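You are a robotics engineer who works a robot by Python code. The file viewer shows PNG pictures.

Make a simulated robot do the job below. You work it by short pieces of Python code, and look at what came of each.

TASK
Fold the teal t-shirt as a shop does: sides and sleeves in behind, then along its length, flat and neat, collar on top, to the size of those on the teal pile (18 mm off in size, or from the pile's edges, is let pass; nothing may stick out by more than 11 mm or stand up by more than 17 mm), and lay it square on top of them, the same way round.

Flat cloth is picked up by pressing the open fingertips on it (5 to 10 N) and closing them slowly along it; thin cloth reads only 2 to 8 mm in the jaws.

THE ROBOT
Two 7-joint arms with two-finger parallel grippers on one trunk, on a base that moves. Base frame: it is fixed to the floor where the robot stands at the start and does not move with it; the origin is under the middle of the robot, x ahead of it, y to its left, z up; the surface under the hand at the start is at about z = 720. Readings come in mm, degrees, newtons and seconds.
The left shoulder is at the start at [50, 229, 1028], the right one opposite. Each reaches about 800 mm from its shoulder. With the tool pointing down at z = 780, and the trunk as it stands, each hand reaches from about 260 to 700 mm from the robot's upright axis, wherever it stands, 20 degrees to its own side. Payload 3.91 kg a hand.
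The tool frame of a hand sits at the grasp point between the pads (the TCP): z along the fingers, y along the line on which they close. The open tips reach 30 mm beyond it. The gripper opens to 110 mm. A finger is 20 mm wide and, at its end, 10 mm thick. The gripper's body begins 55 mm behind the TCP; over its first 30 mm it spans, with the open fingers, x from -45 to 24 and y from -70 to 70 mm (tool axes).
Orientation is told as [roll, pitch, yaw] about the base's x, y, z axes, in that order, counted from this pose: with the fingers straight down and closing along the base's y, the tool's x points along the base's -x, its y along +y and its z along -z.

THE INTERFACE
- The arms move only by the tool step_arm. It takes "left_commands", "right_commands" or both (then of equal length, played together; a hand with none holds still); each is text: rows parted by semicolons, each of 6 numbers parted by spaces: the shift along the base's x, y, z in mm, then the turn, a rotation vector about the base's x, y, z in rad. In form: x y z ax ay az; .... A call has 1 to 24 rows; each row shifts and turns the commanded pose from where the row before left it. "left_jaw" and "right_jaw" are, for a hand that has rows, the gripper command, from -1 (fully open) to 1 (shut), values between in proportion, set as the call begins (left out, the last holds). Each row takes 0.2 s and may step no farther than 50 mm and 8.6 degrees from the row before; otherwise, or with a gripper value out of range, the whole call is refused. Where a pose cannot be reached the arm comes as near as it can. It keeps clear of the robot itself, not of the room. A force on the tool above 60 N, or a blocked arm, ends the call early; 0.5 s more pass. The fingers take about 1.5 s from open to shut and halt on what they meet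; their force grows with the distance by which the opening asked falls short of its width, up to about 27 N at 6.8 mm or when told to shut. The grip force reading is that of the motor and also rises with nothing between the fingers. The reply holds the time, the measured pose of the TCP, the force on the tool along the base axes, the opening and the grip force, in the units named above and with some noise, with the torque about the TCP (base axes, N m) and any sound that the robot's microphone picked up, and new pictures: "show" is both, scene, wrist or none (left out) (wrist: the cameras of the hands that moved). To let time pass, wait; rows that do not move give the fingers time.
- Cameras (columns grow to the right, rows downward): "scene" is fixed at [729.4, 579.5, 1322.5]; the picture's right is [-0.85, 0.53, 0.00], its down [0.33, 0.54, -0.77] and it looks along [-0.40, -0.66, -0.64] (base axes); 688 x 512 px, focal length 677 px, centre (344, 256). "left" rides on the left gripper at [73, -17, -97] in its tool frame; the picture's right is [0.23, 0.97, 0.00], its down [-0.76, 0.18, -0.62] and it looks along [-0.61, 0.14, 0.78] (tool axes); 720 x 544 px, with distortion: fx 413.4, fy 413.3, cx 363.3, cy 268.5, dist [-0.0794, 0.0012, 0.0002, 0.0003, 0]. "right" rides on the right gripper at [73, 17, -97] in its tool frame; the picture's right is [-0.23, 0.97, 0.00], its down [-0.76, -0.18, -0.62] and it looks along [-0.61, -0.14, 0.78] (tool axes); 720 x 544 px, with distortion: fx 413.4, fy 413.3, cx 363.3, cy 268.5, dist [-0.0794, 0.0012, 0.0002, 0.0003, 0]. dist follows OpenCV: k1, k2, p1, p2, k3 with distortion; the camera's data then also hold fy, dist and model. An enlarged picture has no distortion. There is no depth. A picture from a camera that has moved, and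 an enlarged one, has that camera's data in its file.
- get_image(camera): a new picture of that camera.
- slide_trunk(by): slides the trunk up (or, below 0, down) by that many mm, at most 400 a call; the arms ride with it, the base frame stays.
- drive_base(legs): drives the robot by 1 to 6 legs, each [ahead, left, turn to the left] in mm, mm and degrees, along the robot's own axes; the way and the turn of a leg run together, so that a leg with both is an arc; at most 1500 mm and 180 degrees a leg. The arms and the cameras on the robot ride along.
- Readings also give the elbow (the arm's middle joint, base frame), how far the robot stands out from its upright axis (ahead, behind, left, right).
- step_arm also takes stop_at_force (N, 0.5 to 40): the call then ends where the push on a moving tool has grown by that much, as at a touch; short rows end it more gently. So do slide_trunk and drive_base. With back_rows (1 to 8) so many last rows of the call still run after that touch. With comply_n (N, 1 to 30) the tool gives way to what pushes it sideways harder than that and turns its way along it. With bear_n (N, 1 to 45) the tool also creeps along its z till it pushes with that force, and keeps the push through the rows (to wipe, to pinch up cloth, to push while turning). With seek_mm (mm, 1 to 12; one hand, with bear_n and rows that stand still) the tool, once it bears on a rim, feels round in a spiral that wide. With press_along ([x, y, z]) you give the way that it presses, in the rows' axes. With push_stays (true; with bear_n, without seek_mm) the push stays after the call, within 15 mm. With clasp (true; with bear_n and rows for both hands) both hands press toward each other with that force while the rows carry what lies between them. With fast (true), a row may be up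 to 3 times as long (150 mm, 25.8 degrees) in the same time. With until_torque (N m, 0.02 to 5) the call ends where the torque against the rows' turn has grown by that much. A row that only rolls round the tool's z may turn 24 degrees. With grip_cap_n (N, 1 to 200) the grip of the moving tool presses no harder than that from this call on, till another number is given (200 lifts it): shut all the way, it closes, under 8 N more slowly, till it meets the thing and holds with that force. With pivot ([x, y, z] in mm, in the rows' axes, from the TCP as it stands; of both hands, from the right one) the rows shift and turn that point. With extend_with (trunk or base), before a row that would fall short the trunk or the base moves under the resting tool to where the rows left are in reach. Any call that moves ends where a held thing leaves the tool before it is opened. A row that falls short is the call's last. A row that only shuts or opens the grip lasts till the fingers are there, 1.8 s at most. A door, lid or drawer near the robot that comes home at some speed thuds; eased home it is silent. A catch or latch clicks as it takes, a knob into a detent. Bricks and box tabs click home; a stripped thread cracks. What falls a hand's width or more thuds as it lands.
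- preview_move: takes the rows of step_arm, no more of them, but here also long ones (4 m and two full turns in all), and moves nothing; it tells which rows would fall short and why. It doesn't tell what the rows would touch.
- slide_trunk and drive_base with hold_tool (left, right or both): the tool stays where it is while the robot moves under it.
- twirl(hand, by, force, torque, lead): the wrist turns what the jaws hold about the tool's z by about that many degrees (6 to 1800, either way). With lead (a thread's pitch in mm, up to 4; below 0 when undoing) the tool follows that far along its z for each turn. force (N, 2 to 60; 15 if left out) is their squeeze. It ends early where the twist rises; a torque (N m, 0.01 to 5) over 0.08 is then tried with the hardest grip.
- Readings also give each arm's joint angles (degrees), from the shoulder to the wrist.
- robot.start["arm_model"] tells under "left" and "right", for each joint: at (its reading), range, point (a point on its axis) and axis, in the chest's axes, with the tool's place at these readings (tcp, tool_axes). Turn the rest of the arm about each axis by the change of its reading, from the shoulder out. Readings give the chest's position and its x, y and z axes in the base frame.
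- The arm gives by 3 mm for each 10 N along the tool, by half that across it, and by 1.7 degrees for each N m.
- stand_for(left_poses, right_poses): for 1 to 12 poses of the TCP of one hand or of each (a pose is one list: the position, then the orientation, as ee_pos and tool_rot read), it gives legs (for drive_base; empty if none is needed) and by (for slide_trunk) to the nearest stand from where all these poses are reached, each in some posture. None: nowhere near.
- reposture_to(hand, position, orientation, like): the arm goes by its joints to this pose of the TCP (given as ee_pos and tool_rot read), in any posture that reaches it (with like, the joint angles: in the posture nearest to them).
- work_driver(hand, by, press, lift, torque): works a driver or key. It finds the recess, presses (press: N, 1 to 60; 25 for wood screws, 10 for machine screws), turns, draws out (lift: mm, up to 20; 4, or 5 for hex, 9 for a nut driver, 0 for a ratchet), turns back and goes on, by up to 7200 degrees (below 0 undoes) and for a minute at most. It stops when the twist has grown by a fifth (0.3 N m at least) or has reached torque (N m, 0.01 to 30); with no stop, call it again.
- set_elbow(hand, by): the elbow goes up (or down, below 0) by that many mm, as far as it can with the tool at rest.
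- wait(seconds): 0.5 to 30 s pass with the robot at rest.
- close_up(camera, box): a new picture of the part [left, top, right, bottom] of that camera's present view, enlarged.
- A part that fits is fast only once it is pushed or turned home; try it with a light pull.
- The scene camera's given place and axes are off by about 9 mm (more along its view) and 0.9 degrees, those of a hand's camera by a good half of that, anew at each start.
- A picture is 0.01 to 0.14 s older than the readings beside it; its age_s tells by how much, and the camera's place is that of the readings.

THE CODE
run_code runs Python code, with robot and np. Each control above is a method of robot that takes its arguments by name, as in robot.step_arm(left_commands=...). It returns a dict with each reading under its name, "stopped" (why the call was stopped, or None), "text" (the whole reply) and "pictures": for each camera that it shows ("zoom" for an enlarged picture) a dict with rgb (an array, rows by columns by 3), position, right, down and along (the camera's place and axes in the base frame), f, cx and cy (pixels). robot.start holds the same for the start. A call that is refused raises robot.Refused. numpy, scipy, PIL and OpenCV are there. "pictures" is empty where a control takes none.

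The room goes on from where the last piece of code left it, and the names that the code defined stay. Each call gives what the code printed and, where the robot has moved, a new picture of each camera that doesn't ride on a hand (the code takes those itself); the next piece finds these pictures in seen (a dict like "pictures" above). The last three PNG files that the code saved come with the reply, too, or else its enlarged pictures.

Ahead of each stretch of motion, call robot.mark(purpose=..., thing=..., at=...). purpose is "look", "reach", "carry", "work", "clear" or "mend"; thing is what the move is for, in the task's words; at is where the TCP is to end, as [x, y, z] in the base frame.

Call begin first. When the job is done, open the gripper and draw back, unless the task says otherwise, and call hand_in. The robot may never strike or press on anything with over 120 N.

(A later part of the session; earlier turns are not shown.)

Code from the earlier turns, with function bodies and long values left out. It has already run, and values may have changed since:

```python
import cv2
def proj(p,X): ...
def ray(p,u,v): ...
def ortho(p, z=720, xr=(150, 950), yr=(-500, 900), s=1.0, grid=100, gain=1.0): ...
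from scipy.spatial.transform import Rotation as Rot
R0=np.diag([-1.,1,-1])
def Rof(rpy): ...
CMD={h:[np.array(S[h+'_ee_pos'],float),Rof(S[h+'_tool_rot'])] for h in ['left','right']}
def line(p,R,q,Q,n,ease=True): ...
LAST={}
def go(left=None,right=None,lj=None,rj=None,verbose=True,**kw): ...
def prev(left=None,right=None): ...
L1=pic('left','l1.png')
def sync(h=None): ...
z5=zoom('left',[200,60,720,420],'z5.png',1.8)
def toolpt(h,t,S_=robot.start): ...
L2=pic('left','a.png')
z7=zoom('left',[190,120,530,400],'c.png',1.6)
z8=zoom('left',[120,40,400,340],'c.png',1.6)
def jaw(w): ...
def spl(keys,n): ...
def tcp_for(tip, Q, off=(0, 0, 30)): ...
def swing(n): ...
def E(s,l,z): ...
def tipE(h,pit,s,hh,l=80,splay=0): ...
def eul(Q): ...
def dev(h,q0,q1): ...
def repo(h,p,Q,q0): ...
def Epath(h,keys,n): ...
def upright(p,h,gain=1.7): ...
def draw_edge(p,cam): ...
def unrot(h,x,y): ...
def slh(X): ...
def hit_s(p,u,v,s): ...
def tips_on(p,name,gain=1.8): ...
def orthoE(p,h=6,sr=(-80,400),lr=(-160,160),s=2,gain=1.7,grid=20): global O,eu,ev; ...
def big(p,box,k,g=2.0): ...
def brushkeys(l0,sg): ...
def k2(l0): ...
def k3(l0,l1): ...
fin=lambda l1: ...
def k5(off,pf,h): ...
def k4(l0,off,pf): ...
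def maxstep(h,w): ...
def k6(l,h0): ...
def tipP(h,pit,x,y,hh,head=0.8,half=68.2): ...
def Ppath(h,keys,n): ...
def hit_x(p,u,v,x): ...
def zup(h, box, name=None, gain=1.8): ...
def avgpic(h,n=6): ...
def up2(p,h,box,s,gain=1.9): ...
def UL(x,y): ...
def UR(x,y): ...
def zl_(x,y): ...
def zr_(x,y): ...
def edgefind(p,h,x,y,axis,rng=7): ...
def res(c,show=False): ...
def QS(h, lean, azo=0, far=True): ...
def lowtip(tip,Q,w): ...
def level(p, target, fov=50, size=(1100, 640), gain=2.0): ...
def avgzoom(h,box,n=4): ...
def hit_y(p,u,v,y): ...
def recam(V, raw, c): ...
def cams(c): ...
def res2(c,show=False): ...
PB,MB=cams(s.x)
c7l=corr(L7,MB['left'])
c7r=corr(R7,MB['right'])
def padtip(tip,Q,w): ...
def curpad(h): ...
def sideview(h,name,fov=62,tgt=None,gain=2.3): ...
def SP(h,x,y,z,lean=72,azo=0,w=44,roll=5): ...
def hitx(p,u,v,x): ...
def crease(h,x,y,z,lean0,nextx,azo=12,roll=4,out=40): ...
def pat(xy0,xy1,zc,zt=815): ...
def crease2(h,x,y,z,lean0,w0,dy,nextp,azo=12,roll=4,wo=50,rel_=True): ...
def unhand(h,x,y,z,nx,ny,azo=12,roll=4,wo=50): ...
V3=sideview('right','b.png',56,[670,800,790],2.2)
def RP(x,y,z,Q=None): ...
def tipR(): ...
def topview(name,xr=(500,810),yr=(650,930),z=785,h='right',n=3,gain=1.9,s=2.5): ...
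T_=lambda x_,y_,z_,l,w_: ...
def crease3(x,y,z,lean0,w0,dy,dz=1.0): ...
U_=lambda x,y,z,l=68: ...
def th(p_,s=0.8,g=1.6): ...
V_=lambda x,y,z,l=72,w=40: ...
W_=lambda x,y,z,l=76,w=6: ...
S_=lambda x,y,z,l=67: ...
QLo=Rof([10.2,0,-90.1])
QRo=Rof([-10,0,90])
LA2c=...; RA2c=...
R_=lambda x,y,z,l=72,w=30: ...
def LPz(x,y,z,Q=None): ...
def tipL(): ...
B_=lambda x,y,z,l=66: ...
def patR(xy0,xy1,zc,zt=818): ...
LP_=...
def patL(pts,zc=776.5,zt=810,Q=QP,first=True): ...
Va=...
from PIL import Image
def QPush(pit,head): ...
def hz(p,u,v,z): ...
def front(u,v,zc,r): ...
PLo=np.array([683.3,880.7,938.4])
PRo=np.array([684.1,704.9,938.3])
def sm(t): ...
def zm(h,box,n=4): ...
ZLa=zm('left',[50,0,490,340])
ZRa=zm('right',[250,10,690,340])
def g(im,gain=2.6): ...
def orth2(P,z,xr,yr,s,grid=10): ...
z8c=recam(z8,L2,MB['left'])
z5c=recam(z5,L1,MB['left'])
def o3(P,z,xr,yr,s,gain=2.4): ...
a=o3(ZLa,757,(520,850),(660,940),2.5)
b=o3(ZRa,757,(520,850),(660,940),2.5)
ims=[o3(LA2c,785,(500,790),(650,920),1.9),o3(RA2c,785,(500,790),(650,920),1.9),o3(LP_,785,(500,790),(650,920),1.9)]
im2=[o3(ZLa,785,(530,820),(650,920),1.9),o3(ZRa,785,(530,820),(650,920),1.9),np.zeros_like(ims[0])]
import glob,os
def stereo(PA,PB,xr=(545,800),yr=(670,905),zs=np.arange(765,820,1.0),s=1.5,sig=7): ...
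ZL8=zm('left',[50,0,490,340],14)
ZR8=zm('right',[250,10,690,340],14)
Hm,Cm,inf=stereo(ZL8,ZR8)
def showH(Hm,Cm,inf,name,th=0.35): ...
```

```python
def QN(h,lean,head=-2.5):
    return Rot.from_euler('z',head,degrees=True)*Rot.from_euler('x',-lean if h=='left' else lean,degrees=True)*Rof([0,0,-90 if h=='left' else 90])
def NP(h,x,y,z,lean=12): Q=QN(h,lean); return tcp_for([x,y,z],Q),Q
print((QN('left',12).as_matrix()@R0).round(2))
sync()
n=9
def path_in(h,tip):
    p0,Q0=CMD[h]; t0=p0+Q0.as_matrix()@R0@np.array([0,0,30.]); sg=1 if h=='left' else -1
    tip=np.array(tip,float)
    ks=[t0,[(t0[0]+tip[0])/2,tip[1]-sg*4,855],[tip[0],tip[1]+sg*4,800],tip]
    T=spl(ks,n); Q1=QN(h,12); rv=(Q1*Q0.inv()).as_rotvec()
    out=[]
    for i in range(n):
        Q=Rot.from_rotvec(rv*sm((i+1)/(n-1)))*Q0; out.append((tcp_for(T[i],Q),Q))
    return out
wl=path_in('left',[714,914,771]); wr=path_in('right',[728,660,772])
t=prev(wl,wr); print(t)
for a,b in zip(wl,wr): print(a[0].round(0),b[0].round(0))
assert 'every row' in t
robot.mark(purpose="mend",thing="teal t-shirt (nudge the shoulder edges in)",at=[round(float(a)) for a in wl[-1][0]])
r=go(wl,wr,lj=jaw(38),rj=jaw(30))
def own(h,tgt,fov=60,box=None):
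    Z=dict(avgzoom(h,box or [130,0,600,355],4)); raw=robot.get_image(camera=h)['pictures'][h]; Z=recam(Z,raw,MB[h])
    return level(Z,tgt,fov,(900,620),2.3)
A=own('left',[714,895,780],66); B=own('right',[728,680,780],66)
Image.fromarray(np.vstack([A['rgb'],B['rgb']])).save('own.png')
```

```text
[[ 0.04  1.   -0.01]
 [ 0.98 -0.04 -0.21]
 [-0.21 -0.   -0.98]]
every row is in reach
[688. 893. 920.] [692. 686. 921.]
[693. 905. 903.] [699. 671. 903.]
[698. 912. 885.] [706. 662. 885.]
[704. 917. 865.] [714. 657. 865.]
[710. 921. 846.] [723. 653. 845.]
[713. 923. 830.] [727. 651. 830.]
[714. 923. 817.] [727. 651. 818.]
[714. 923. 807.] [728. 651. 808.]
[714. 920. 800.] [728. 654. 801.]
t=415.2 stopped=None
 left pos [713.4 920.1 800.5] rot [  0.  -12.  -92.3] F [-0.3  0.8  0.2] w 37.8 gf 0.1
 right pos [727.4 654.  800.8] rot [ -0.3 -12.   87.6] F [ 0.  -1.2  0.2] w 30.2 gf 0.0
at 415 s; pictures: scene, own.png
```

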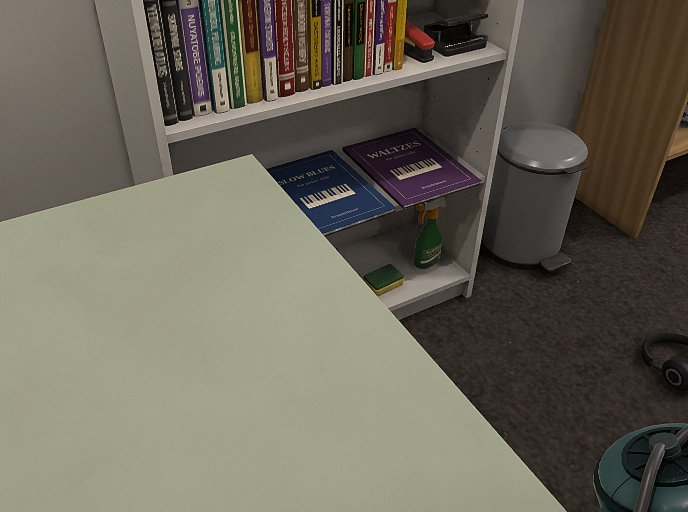

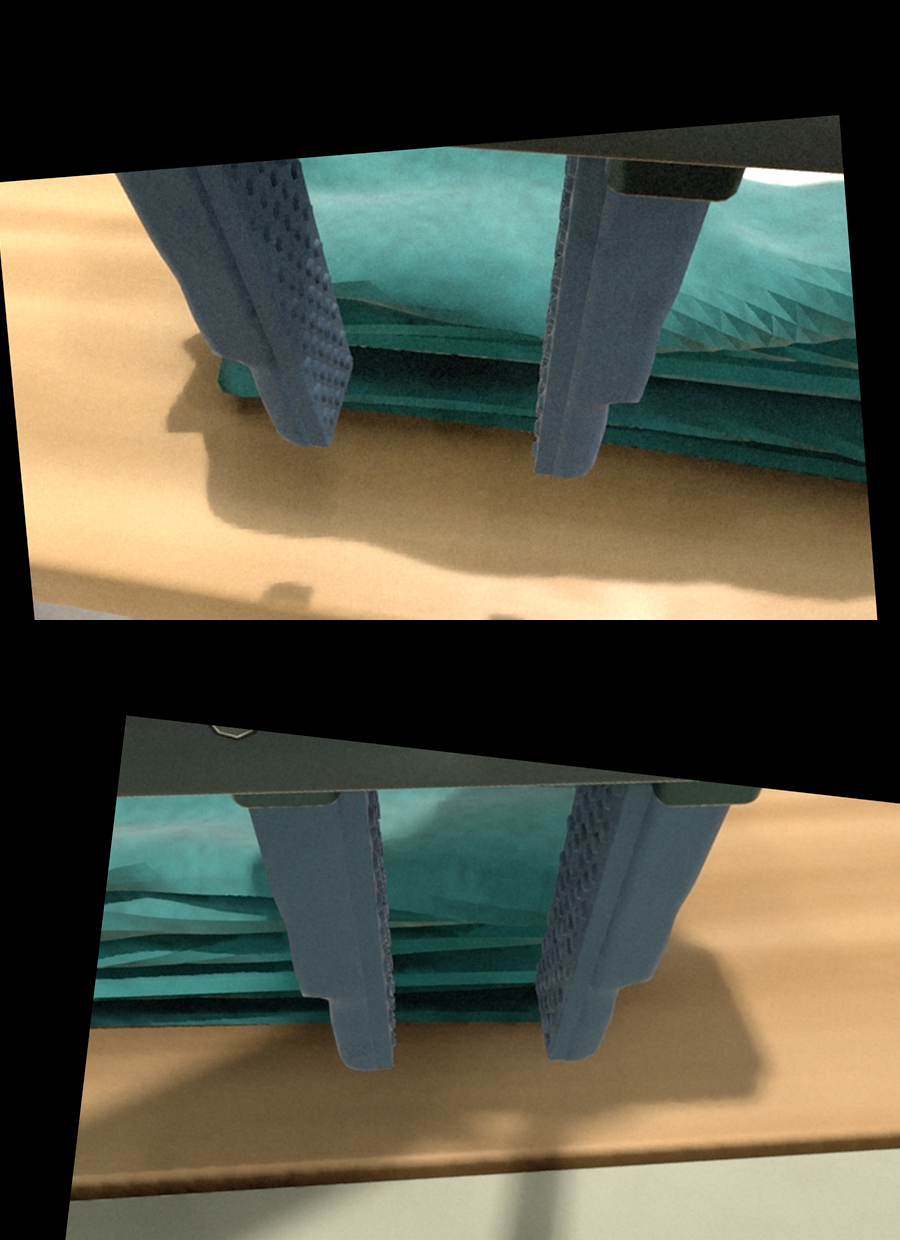

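```python
def yz(P,u,v,zs=(730,750,770,780,790)):
    return [tuple(hz(P,u,v,z)[:2].round(1)) for z in zs]
def cross(P,u,v,C,yo,zo=785):
    # intersect (in y-z) the ray of P with the ray from C through (yo,zo)
    d=ray(P,u,v); e=np.array([yo-C[1],zo-C[2]]); M=np.array([[d[1],-e[0]],[d[2],-e[1]]]); t=np.linalg.solve(M,C[1:]-P['position'][1:]); return (P['position']+t[0]*d).round(1)
CL=ZLa['position']; CR=ZRa['position']
print(A['position'],B['position'])
print('L top-half bulge',cross(A,535,333,CL,898.3),cross(A,660,351,CL,897),cross(A,370,300,CL,893))
print('L bottom silhouette',cross(A,450,413,CL,897.8),cross(A,800,470,CL,899.5))
print('L light edge',[ (z,hz(A,450,352,z).round(0)) for z in (750,755,760,765,770)])
print('R top-half',cross(B,480,921-620,CR,680.5),cross(B,530,926-620,CR,679), cross(B,200,890-620,CR,690))
for v in (940,962,982,1022): print(v,[(z,hz(B,470,v-620,z)[:2].round(0).tolist()) for z in (730,748,760,770)])
for h,P in (('left',A),('right',B)):
    w=LAST[h+'_gripper_width']
    for s in (1,-1):
        for xx in (10,-10):
            t=toolpt(h,[xx,s*w/2,30],LAST); print(h,t.round(1),proj(P,t).round(0))
Image.fromarray(np.vstack([cv2.resize(A['rgb'][230:500,200:880],None,fx=2,fy=2,interpolation=cv2.INTER_CUBIC),cv2.resize(B['rgb'][200:470,80:760],None,fx=2,fy=2,interpolation=cv2.INTER_CUBIC)])).save('own.png')
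```

```text
[ 701.34842014 1004.23856974  873.11811723] [714.85080216 564.51733412 881.66211519]
L top-half bulge [696.1 896.6 776.9] [669.7 894.4 772.5] [731.8 891.4 778.1]
L bottom silhouette [714.7 888.6 740.5] [626.7 888.6 730.8]
L light edge [(750, array([716., 876., 750.])), (755, array([716., 882., 755.])), (760, array([715., 887., 760.])), (765, array([714., 892., 765.])), (770, array([714., 897., 770.]))]
R top-half [734.9 681.3 780.9] [746.2 680.  779.4] [674.3 689.1 789. ]
940 [(730, [740.0, 731.0]), (748, [737.0, 711.0]), (760, [735.0, 698.0]), (770, [734.0, 687.0])]
962 [(730, [739.0, 721.0]), (748, [736.0, 702.0]), (760, [734.0, 690.0]), (770, [733.0, 680.0])]
982 [(730, [738.0, 712.0]), (748, [735.0, 695.0]), (760, [733.0, 683.0]), (770, [732.0, 673.0])]
1022 [(730, [736.0, 696.0]), (748, [733.0, 680.0]), (760, [732.0, 670.0]), (770, [730.0, 661.0])]
left [732.4 922.9 769.1] [337. 441.]
left [731.6 903.3 773.2] [361. 354.]
left [694.7 924.4 769.1] [536. 466.]
left [693.9 904.9 773.2] [544. 375.]
right [712.3 651.1 769.3] [388. 451.]
right [713.1 670.6 773.5] [387. 366.]
right [742.5 649.8 769.5] [538. 442.]
right [743.3 669.3 773.6] [525. 358.]
at 415 s; pictures: own.png
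```

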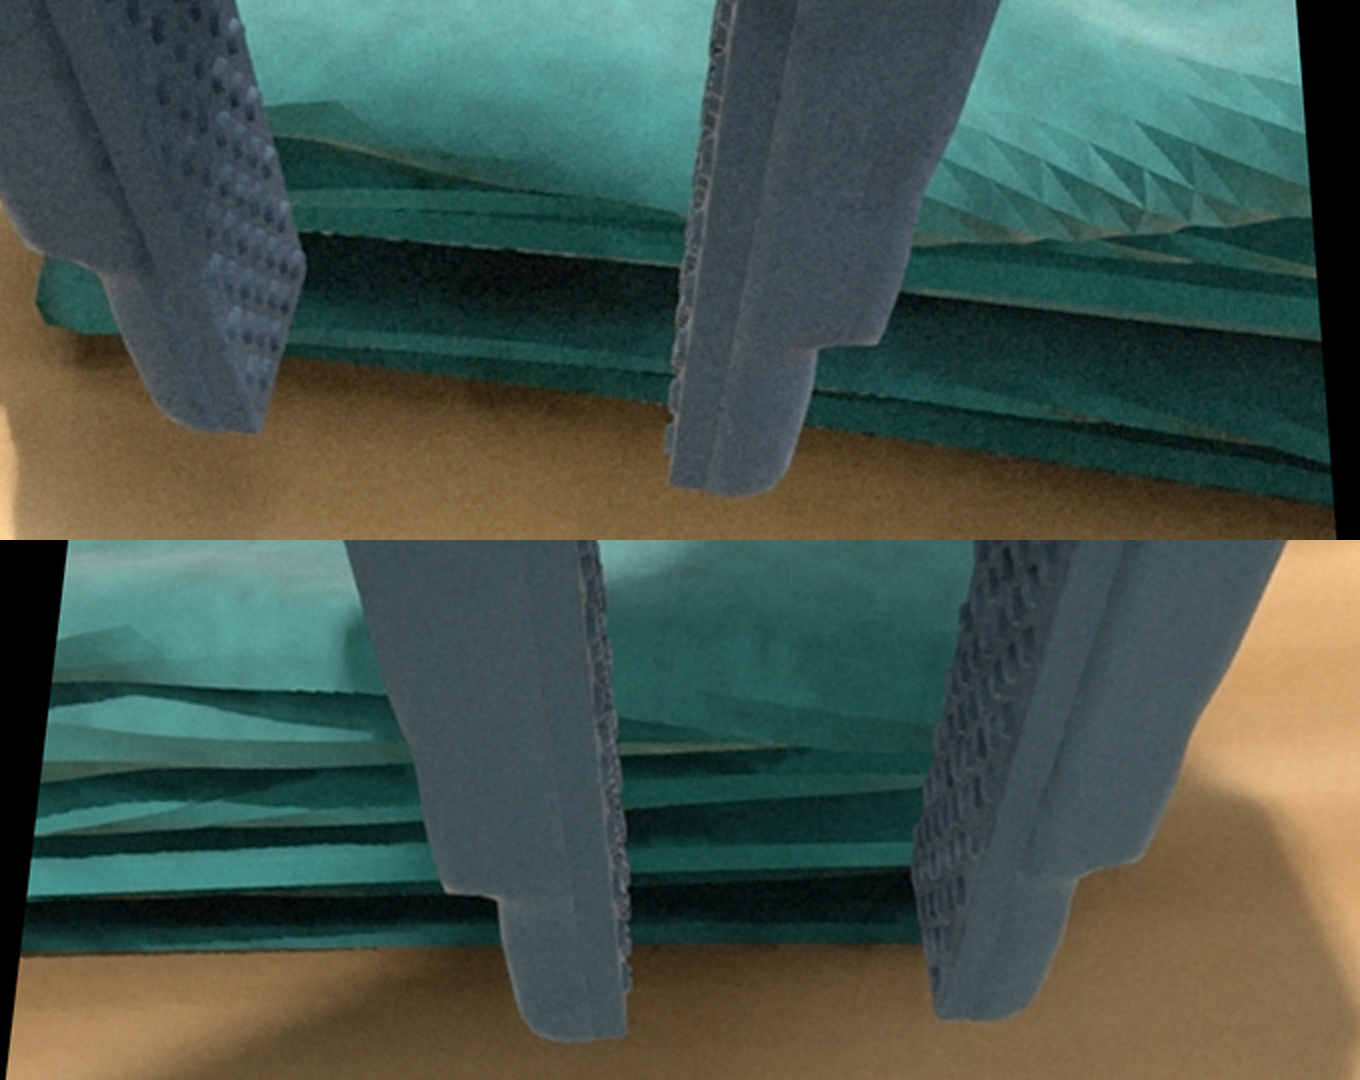

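```python
n=8
TL=spl([[714,914,771],[714,909,766.5],[713.7,901,766.5],[713.5,894.5,768.5]],n)
TR=spl([[728,660,772],[728,667,772],[728.4,676,773],[728.7,682.5,775]],n)
wl=[NP('left',*t) for t in TL]; wr=[NP('right',*t) for t in TR]
robot.mark(purpose="mend",thing="teal t-shirt (nudge the shoulder edges in)",at=[round(float(a)) for a in wl[-1][0]])
r=go(wl,wr,stop_at_force=6)
A=own('left',[714,885,780],66); B=own('right',[728,690,780],66)
Image.fromarray(np.vstack([A['rgb'],B['rgb']])).save('own.png')
```

```text
t=417.1 stopped=None
 left pos [714.  901.2 798.3] rot [  0.  -12.  -92.3] F [-0.5  0.7  0.2] w 37.8 gf 0.0
 right pos [728.3 676.2 804. ] rot [ -0.3 -12.   87.6] F [-0.2 -0.8  0.1] w 30.2 gf 0.0
at 417 s; pictures: scene, own.png
```

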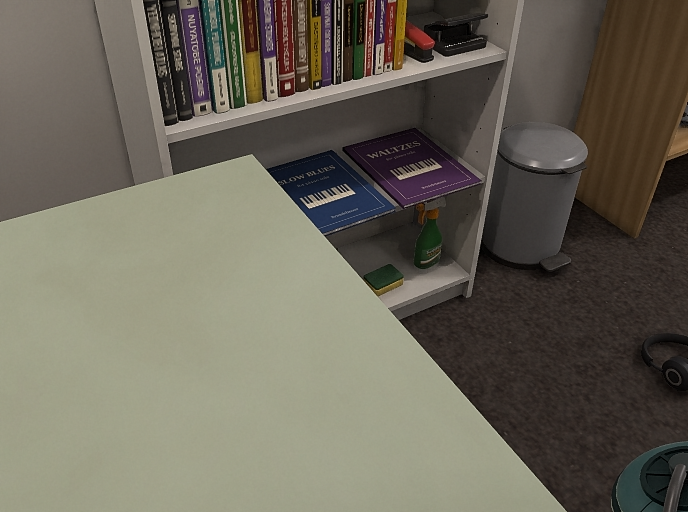

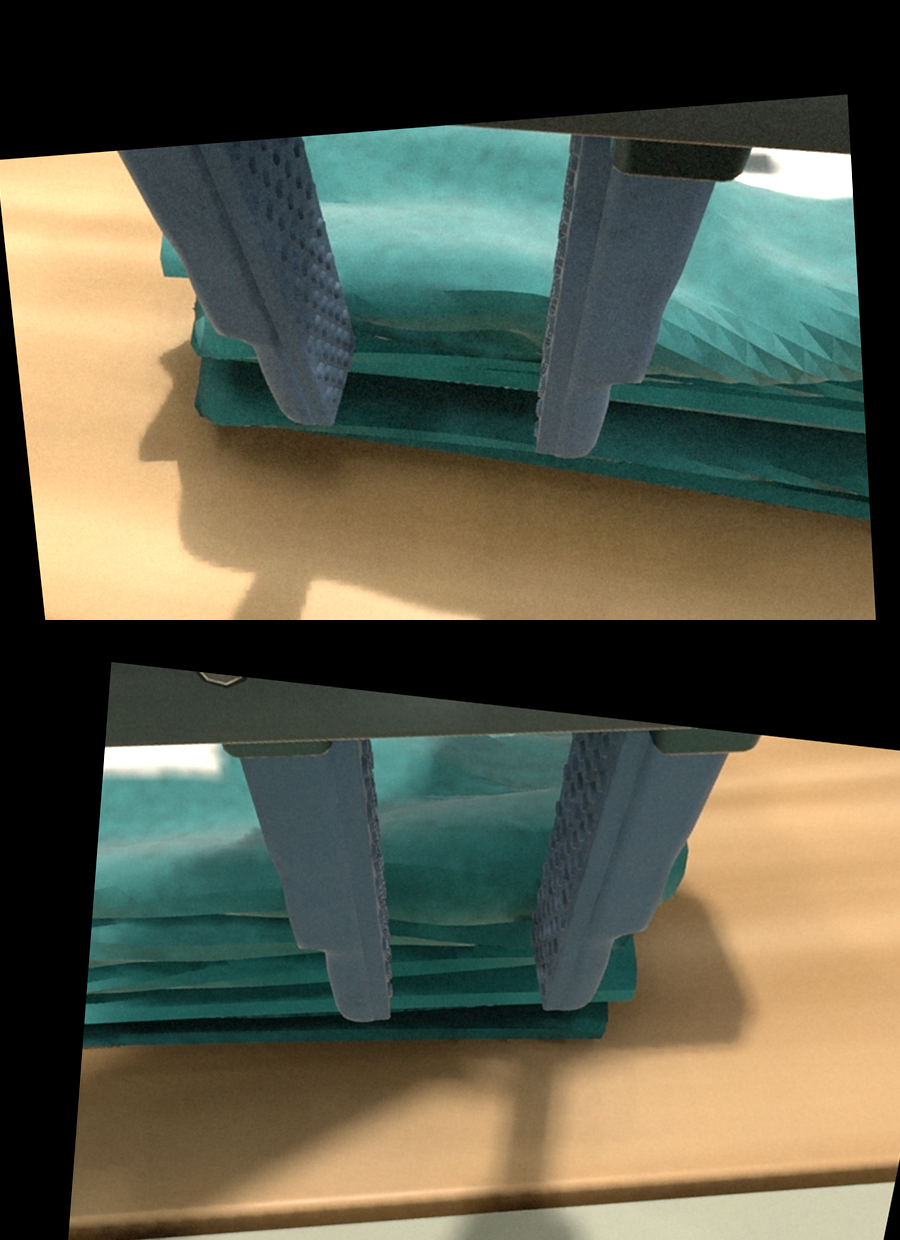

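```python
TL=spl([[713.5,894.5,768.5],[714,905,769],[714,914,776],[714,918,792]],5)
TR=spl([[728.7,682.5,775],[728.3,672,775],[728,663,781],[728,659,796]],5)
wl=[NP('left',*t) for t in TL]; wr=[NP('right',*t) for t in TR]
robot.mark(purpose="clear",thing="teal t-shirt on the teal pile",at=[683,881,938])
r=go(wl,wr,verbose=False)
A=own('left',[714,885,780],66); B=own('right',[728,690,780],66)
Image.fromarray(np.vstack([A['rgb'],B['rgb']])).save('own.png')
wl=line(*CMD['left'],PLo,QLo,8); wr=line(*CMD['right'],PRo,QRo,8)
r=go(wl,wr,lj=-1,rj=-1)
ZL9=zm('left',[50,0,490,340],14); ZR9=zm('right',[250,10,690,340],14)
Image.fromarray(np.hstack([o3(ZL9,785,(530,820),(650,920),2.5),o3(ZR9,785,(530,820),(650,920),2.5)])).save('top.png')
Hm,Cm,inf=stereo(ZL9,ZR9,sig=6); showH(Hm,Cm,inf,'H.png')
```

```text
t=420.6 stopped=None
 left pos [682.9 880.5 938.6] rot [  9.9   0.2 -89.7] F [ 0.2  0.  -0.6] w 110.2 gf 0.1
 right pos [683.2 704.9 937.6] rot [-10.3   0.1  89.8] F [ 0.  -0.8  0.4] w 110.2 gf 0.1
at 421 s; pictures: scene, own.png, top.png, H.png
```

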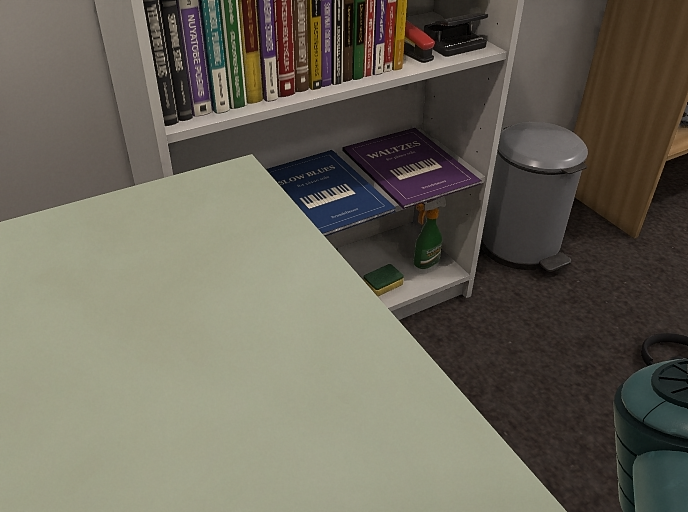

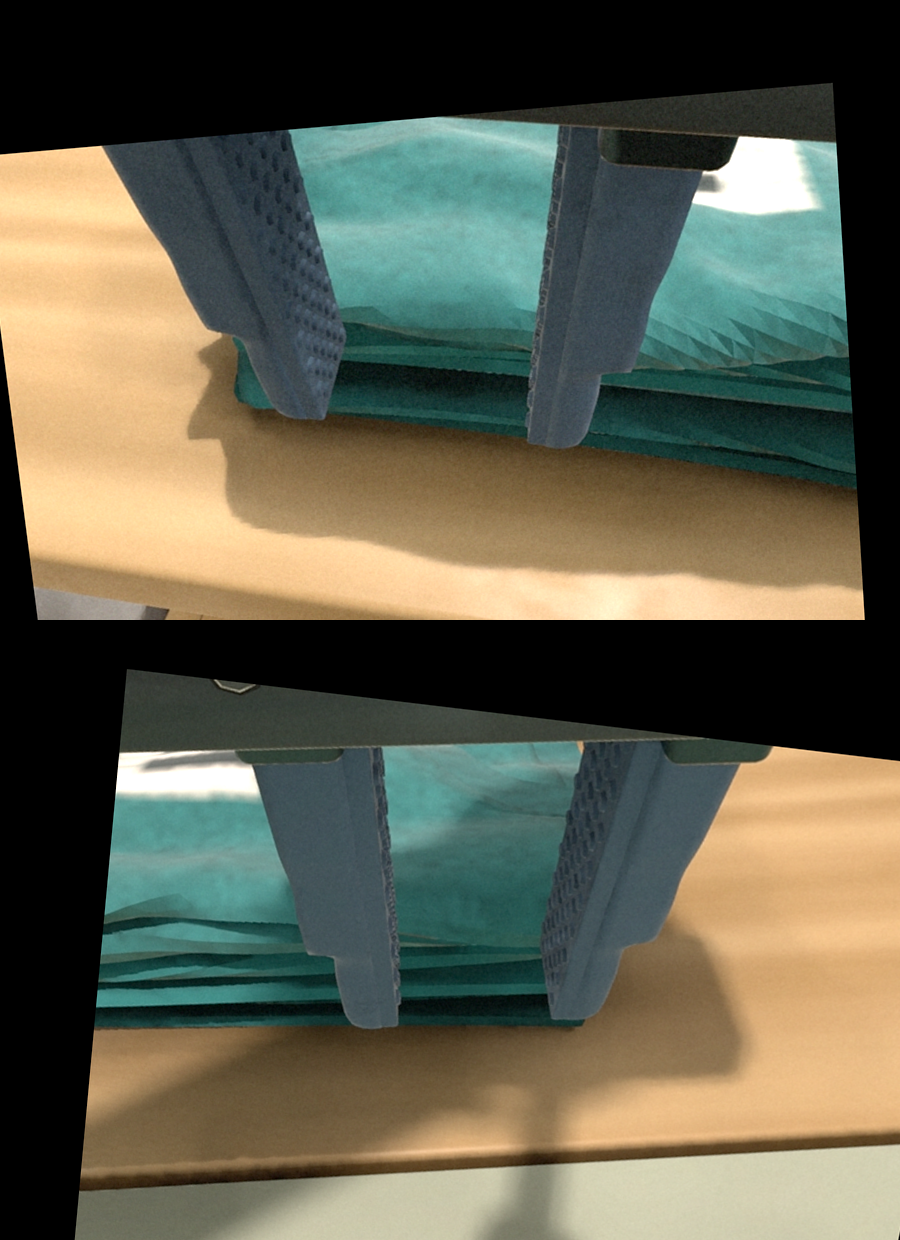

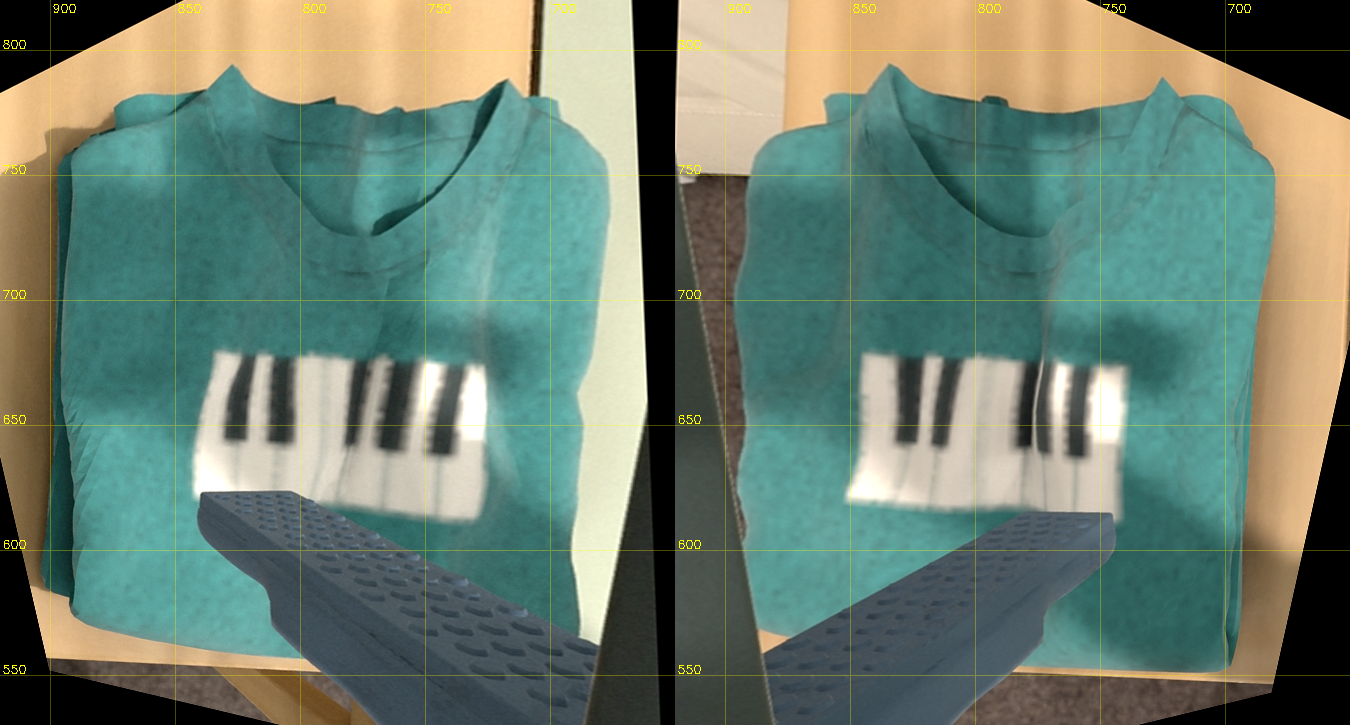

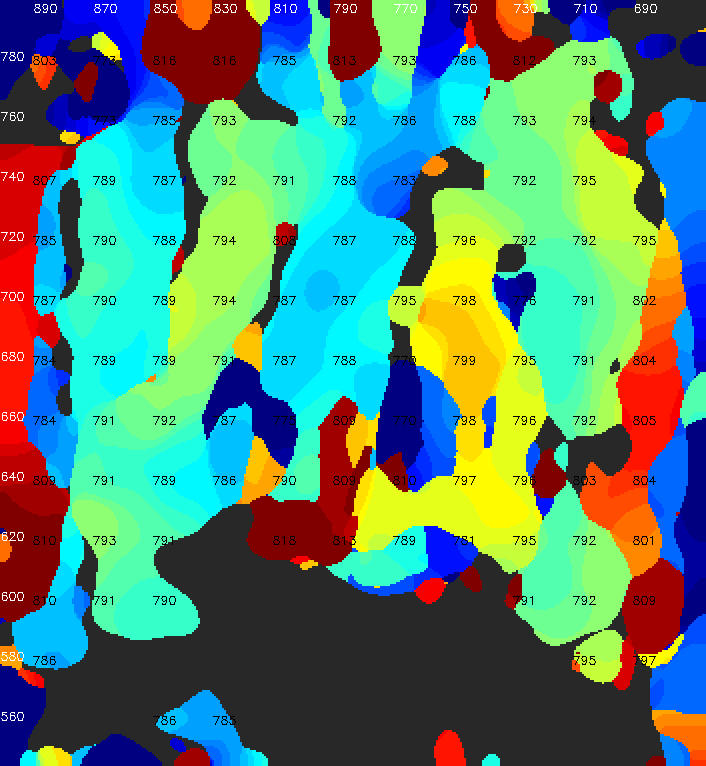

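```python
sync()
def path_push(h,keys,n,nrot):
    p0,Q0=CMD[h]; t0=p0+Q0.as_matrix()@R0@np.array([0,0,30.])
    T=spl([t0]+keys,n); Q1=QN(h,12); rv=(Q1*Q0.inv()).as_rotvec()
    return [(tcp_for(T[i],Rot.from_rotvec(rv*sm((i+1)/nrot))*Q0),Rot.from_rotvec(rv*sm((i+1)/nrot))*Q0) for i in range(n)]
wl=path_push('left',[[696,910,855],[706,917,800],[707,911,769],[707,901,766.5],[706.7,893,769],[706.5,887.5,772]],18,8)
wr=path_push('right',[[706,664,855],[728,657,800],[730,664,773],[730,676,773],[730.5,685,776],[731,691,779]],18,8)
t=prev(wl,wr); print(t); assert 'every row' in t
robot.mark(purpose="mend",thing="teal t-shirt (nudge the shoulder edges in)",at=[round(float(a)) for a in wl[-1][0]])
r=go(wl,wr,lj=jaw(46),rj=jaw(30))
A=own('left',[707,880,780],66); B=own('right',[730,698,780],66)
Image.fromarray(np.vstack([A['rgb'],B['rgb']])).save('own.png')
```

```text
every row is in reach
t=424.5 stopped=None
 left pos [706.9 893.2 801.6] rot [  0.6 -11.9 -92.9] F [-0.5  1.1  0.3] w 45.4 gf 0.0
 right pos [731.3 684.7 808.1] rot [  0.  -11.9  87.8] F [-0.1 -1.3  0. ] w 29.5 gf 0.1
at 425 s; pictures: scene, own.png
```

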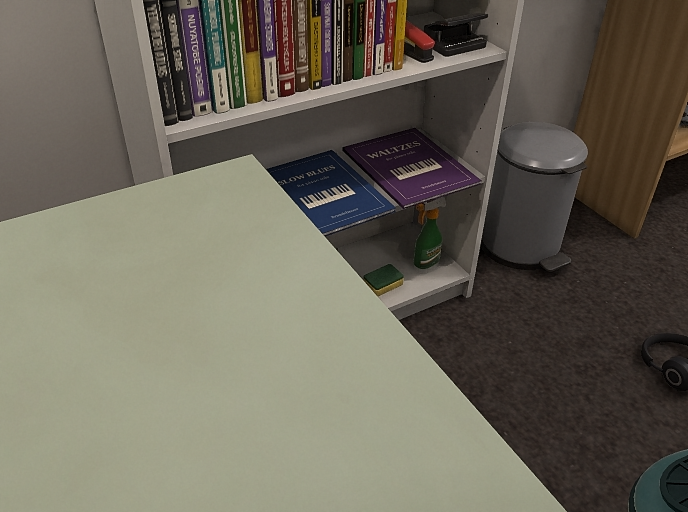

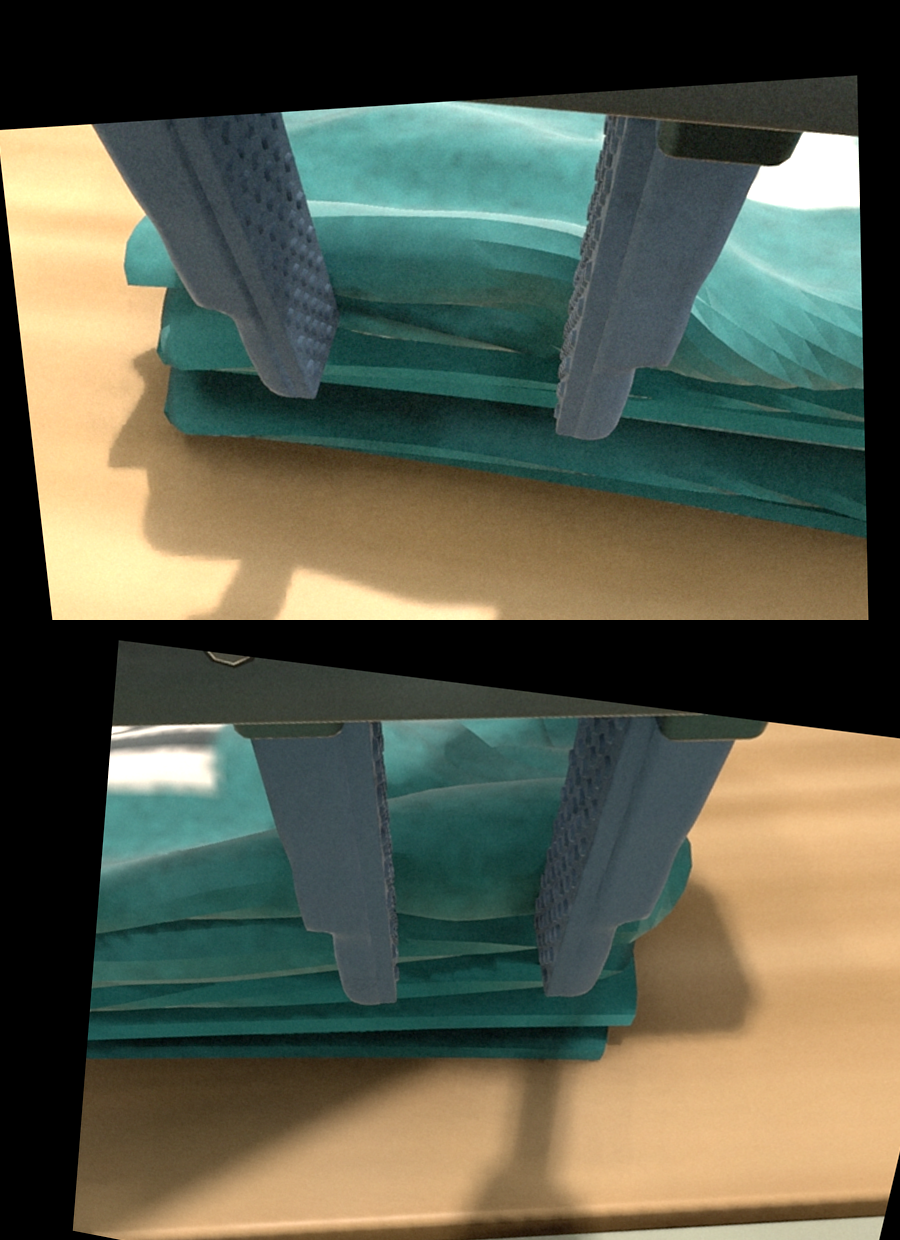

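```python
TL=spl([[706.5,887.5,772],[706.8,896,771],[707,905,772],[707,914,777]],7)
TR=spl([[731,691,779],[730.5,682,778],[730,672,778],[730,662,782]],7)
wl=[NP('left',*t) for t in TL]; wr=[NP('right',*t) for t in TR]
robot.mark(purpose="clear",thing="teal t-shirt on the teal pile",at=[round(float(a)) for a in wl[-1][0]])
r=go(wl,wr,verbose=False)
A=own('left',[714,885,780],66); B=own('right',[728,690,780],66)
Image.fromarray(np.vstack([A['rgb'],B['rgb']])).save('own.png')
for h,P in (('left',A),('right',B)):
    print(h,P['position'].round(1))
```

```text
left [ 694.6 1005.3  878.8]
right [718.7 566.  892.6]
at 426 s; pictures: scene, own.png
```

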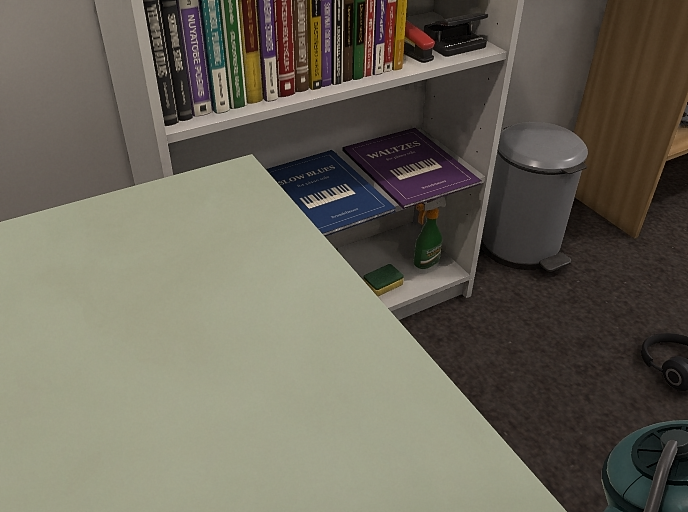

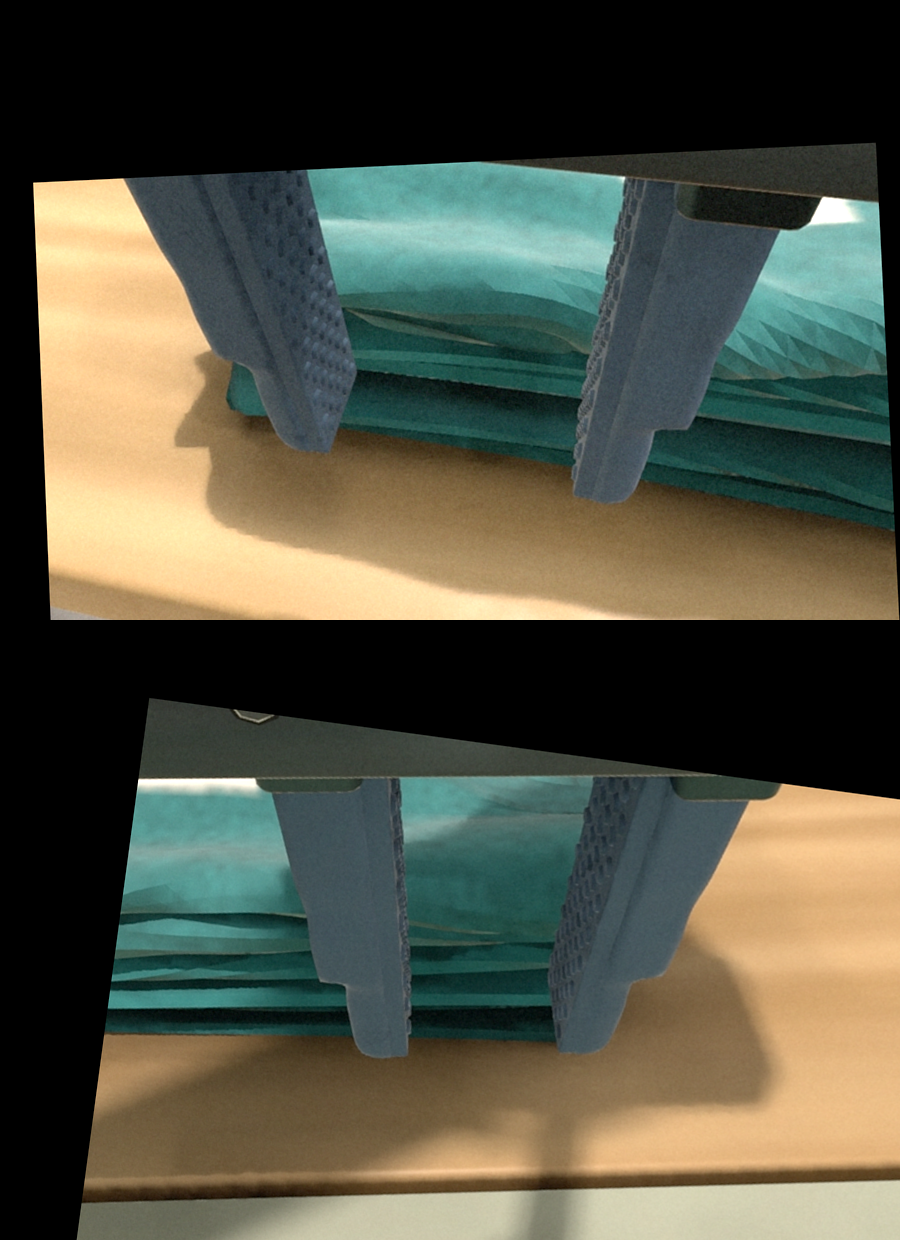

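```python
print('R',[[hz(B,u,v-620,z)[:2].round(0).tolist() for z in (780,785)] for u,v in [(545,940),(490,933),(430,927),(300,917),(200,913)]])
print('R lower',[[hz(B,u,v-620,z)[:2].round(0).tolist() for z in (768,772)] for u,v in [(470,944),(300,950),(150,956)]])
print('R pile',[[hz(B,u,v-620,z)[:2].round(0).tolist() for z in (748,)] for u,v in [(470,1007),(150,1010)]])
print('L',[[hz(A,u,v,z)[:2].round(0).tolist() for z in (775,780,785)] for u,v in [(350,308),(450,312),(520,322),(590,348),(730,376),(800,377),(880,376)]])
Image.fromarray(np.vstack([cv2.resize(A['rgb'][200:470,200:880],None,fx=2,fy=2,interpolation=cv2.INTER_CUBIC),cv2.resize(B['rgb'][170:440,100:780],None,fx=2,fy=2,interpolation=cv2.INTER_CUBIC)])).save('own.png')
```

```text
R [[[750.0, 685.0], [749.0, 679.0]], [[738.0, 688.0], [737.0, 683.0]], [[723.0, 691.0], [723.0, 686.0]], [[691.0, 698.0], [693.0, 692.0]], [[666.0, 701.0], [669.0, 695.0]]]
R lower [[[734.0, 697.0], [733.0, 693.0]], [[690.0, 698.0], [691.0, 694.0]], [[651.0, 699.0], [653.0, 695.0]]]
R pile [[[734.0, 693.0]], [[646.0, 699.0]]]
L [[[739.0, 882.0], [737.0, 888.0], [734.0, 894.0]], [[715.0, 880.0], [714.0, 886.0], [713.0, 892.0]], [[698.0, 881.0], [698.0, 887.0], [698.0, 893.0]], [[682.0, 887.0], [683.0, 893.0], [683.0, 899.0]], [[653.0, 891.0], [655.0, 897.0], [657.0, 902.0]], [[638.0, 889.0], [641.0, 895.0], [643.0, 901.0]], [[621.0, 886.0], [625.0, 892.0], [628.0, 898.0]]]
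at 426 s; pictures: own.png
```

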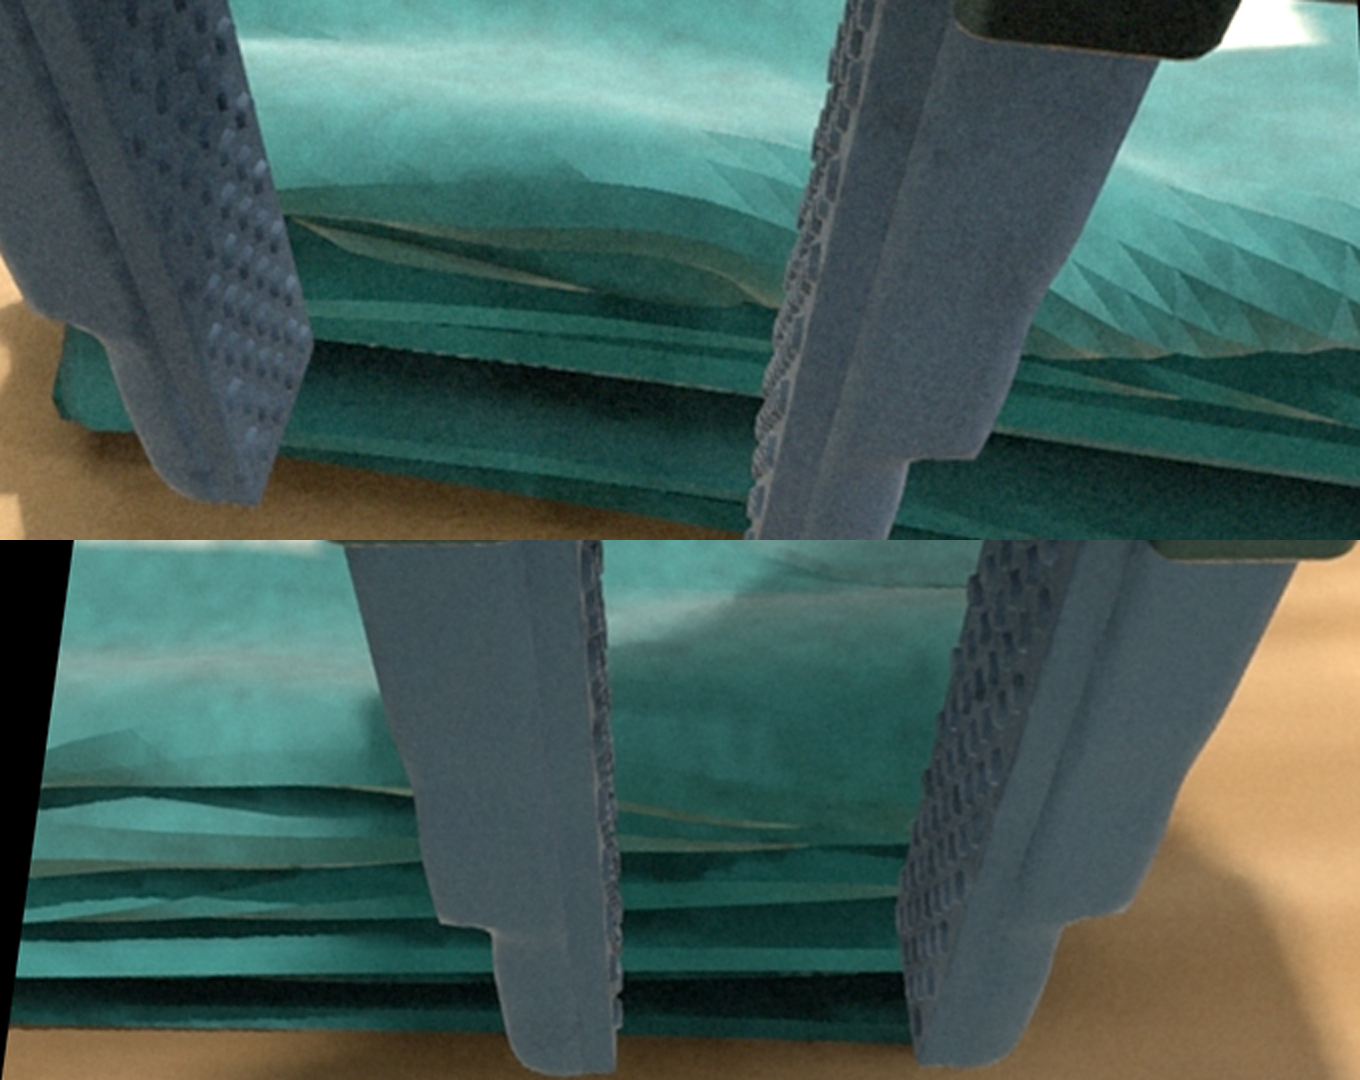

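```python
def up_path(h,P1,Q1,n=9):
    p0,Q0=CMD[h]; sg=1 if h=='left' else -1
    T=spl([p0,p0+[-2,sg*2,45],(p0+P1)/2+[0,0,35],P1],n); rv=(Q1*Q0.inv()).as_rotvec()
    return [(T[i],Rot.from_rotvec(rv*sm((i+1)/n))*Q0) for i in range(n)]
wl=up_path('left',PLo,QLo); wr=up_path('right',PRo,QRo)
robot.mark(purpose="clear",thing="teal t-shirt on the teal pile",at=[683,881,938])
r=go(wl,wr,lj=-1,rj=-1)
ZL9=zm('left',[50,0,490,340],14); ZR9=zm('right',[250,10,690,340],14)
Image.fromarray(np.hstack([o3(ZL9,785,(530,820),(650,920),2.5),o3(ZR9,785,(530,820),(650,920),2.5)])).save('top.png')
Hm,Cm,inf=stereo(ZL9,ZR9,sig=6); showH(Hm,Cm,inf,'H.png')
ims=[orth2(ZL9,785,(535,810),(850,925),3.4),orth2(ZR9,785,(535,810),(850,925),3.4),orth2(ZL9,785,(535,810),(660,735),3.4),orth2(ZR9,785,(535,810),(660,735),3.4)]
Image.fromarray(np.hstack(ims)).save('edges.png')
```

```text
t=428.7 stopped=None
 left pos [683.4 880.9 938.7] rot [ 10.3   0.2 -90.5] F [ 0.2  0.3 -0.5] w 109.8 gf 0.0
 right pos [684.8 704.7 938.7] rot [-10.2  -0.3  90.1] F [-0.1 -0.5  0.2] w 109.8 gf 0.1
at 429 s; pictures: scene, top.png, H.png, edges.png
```

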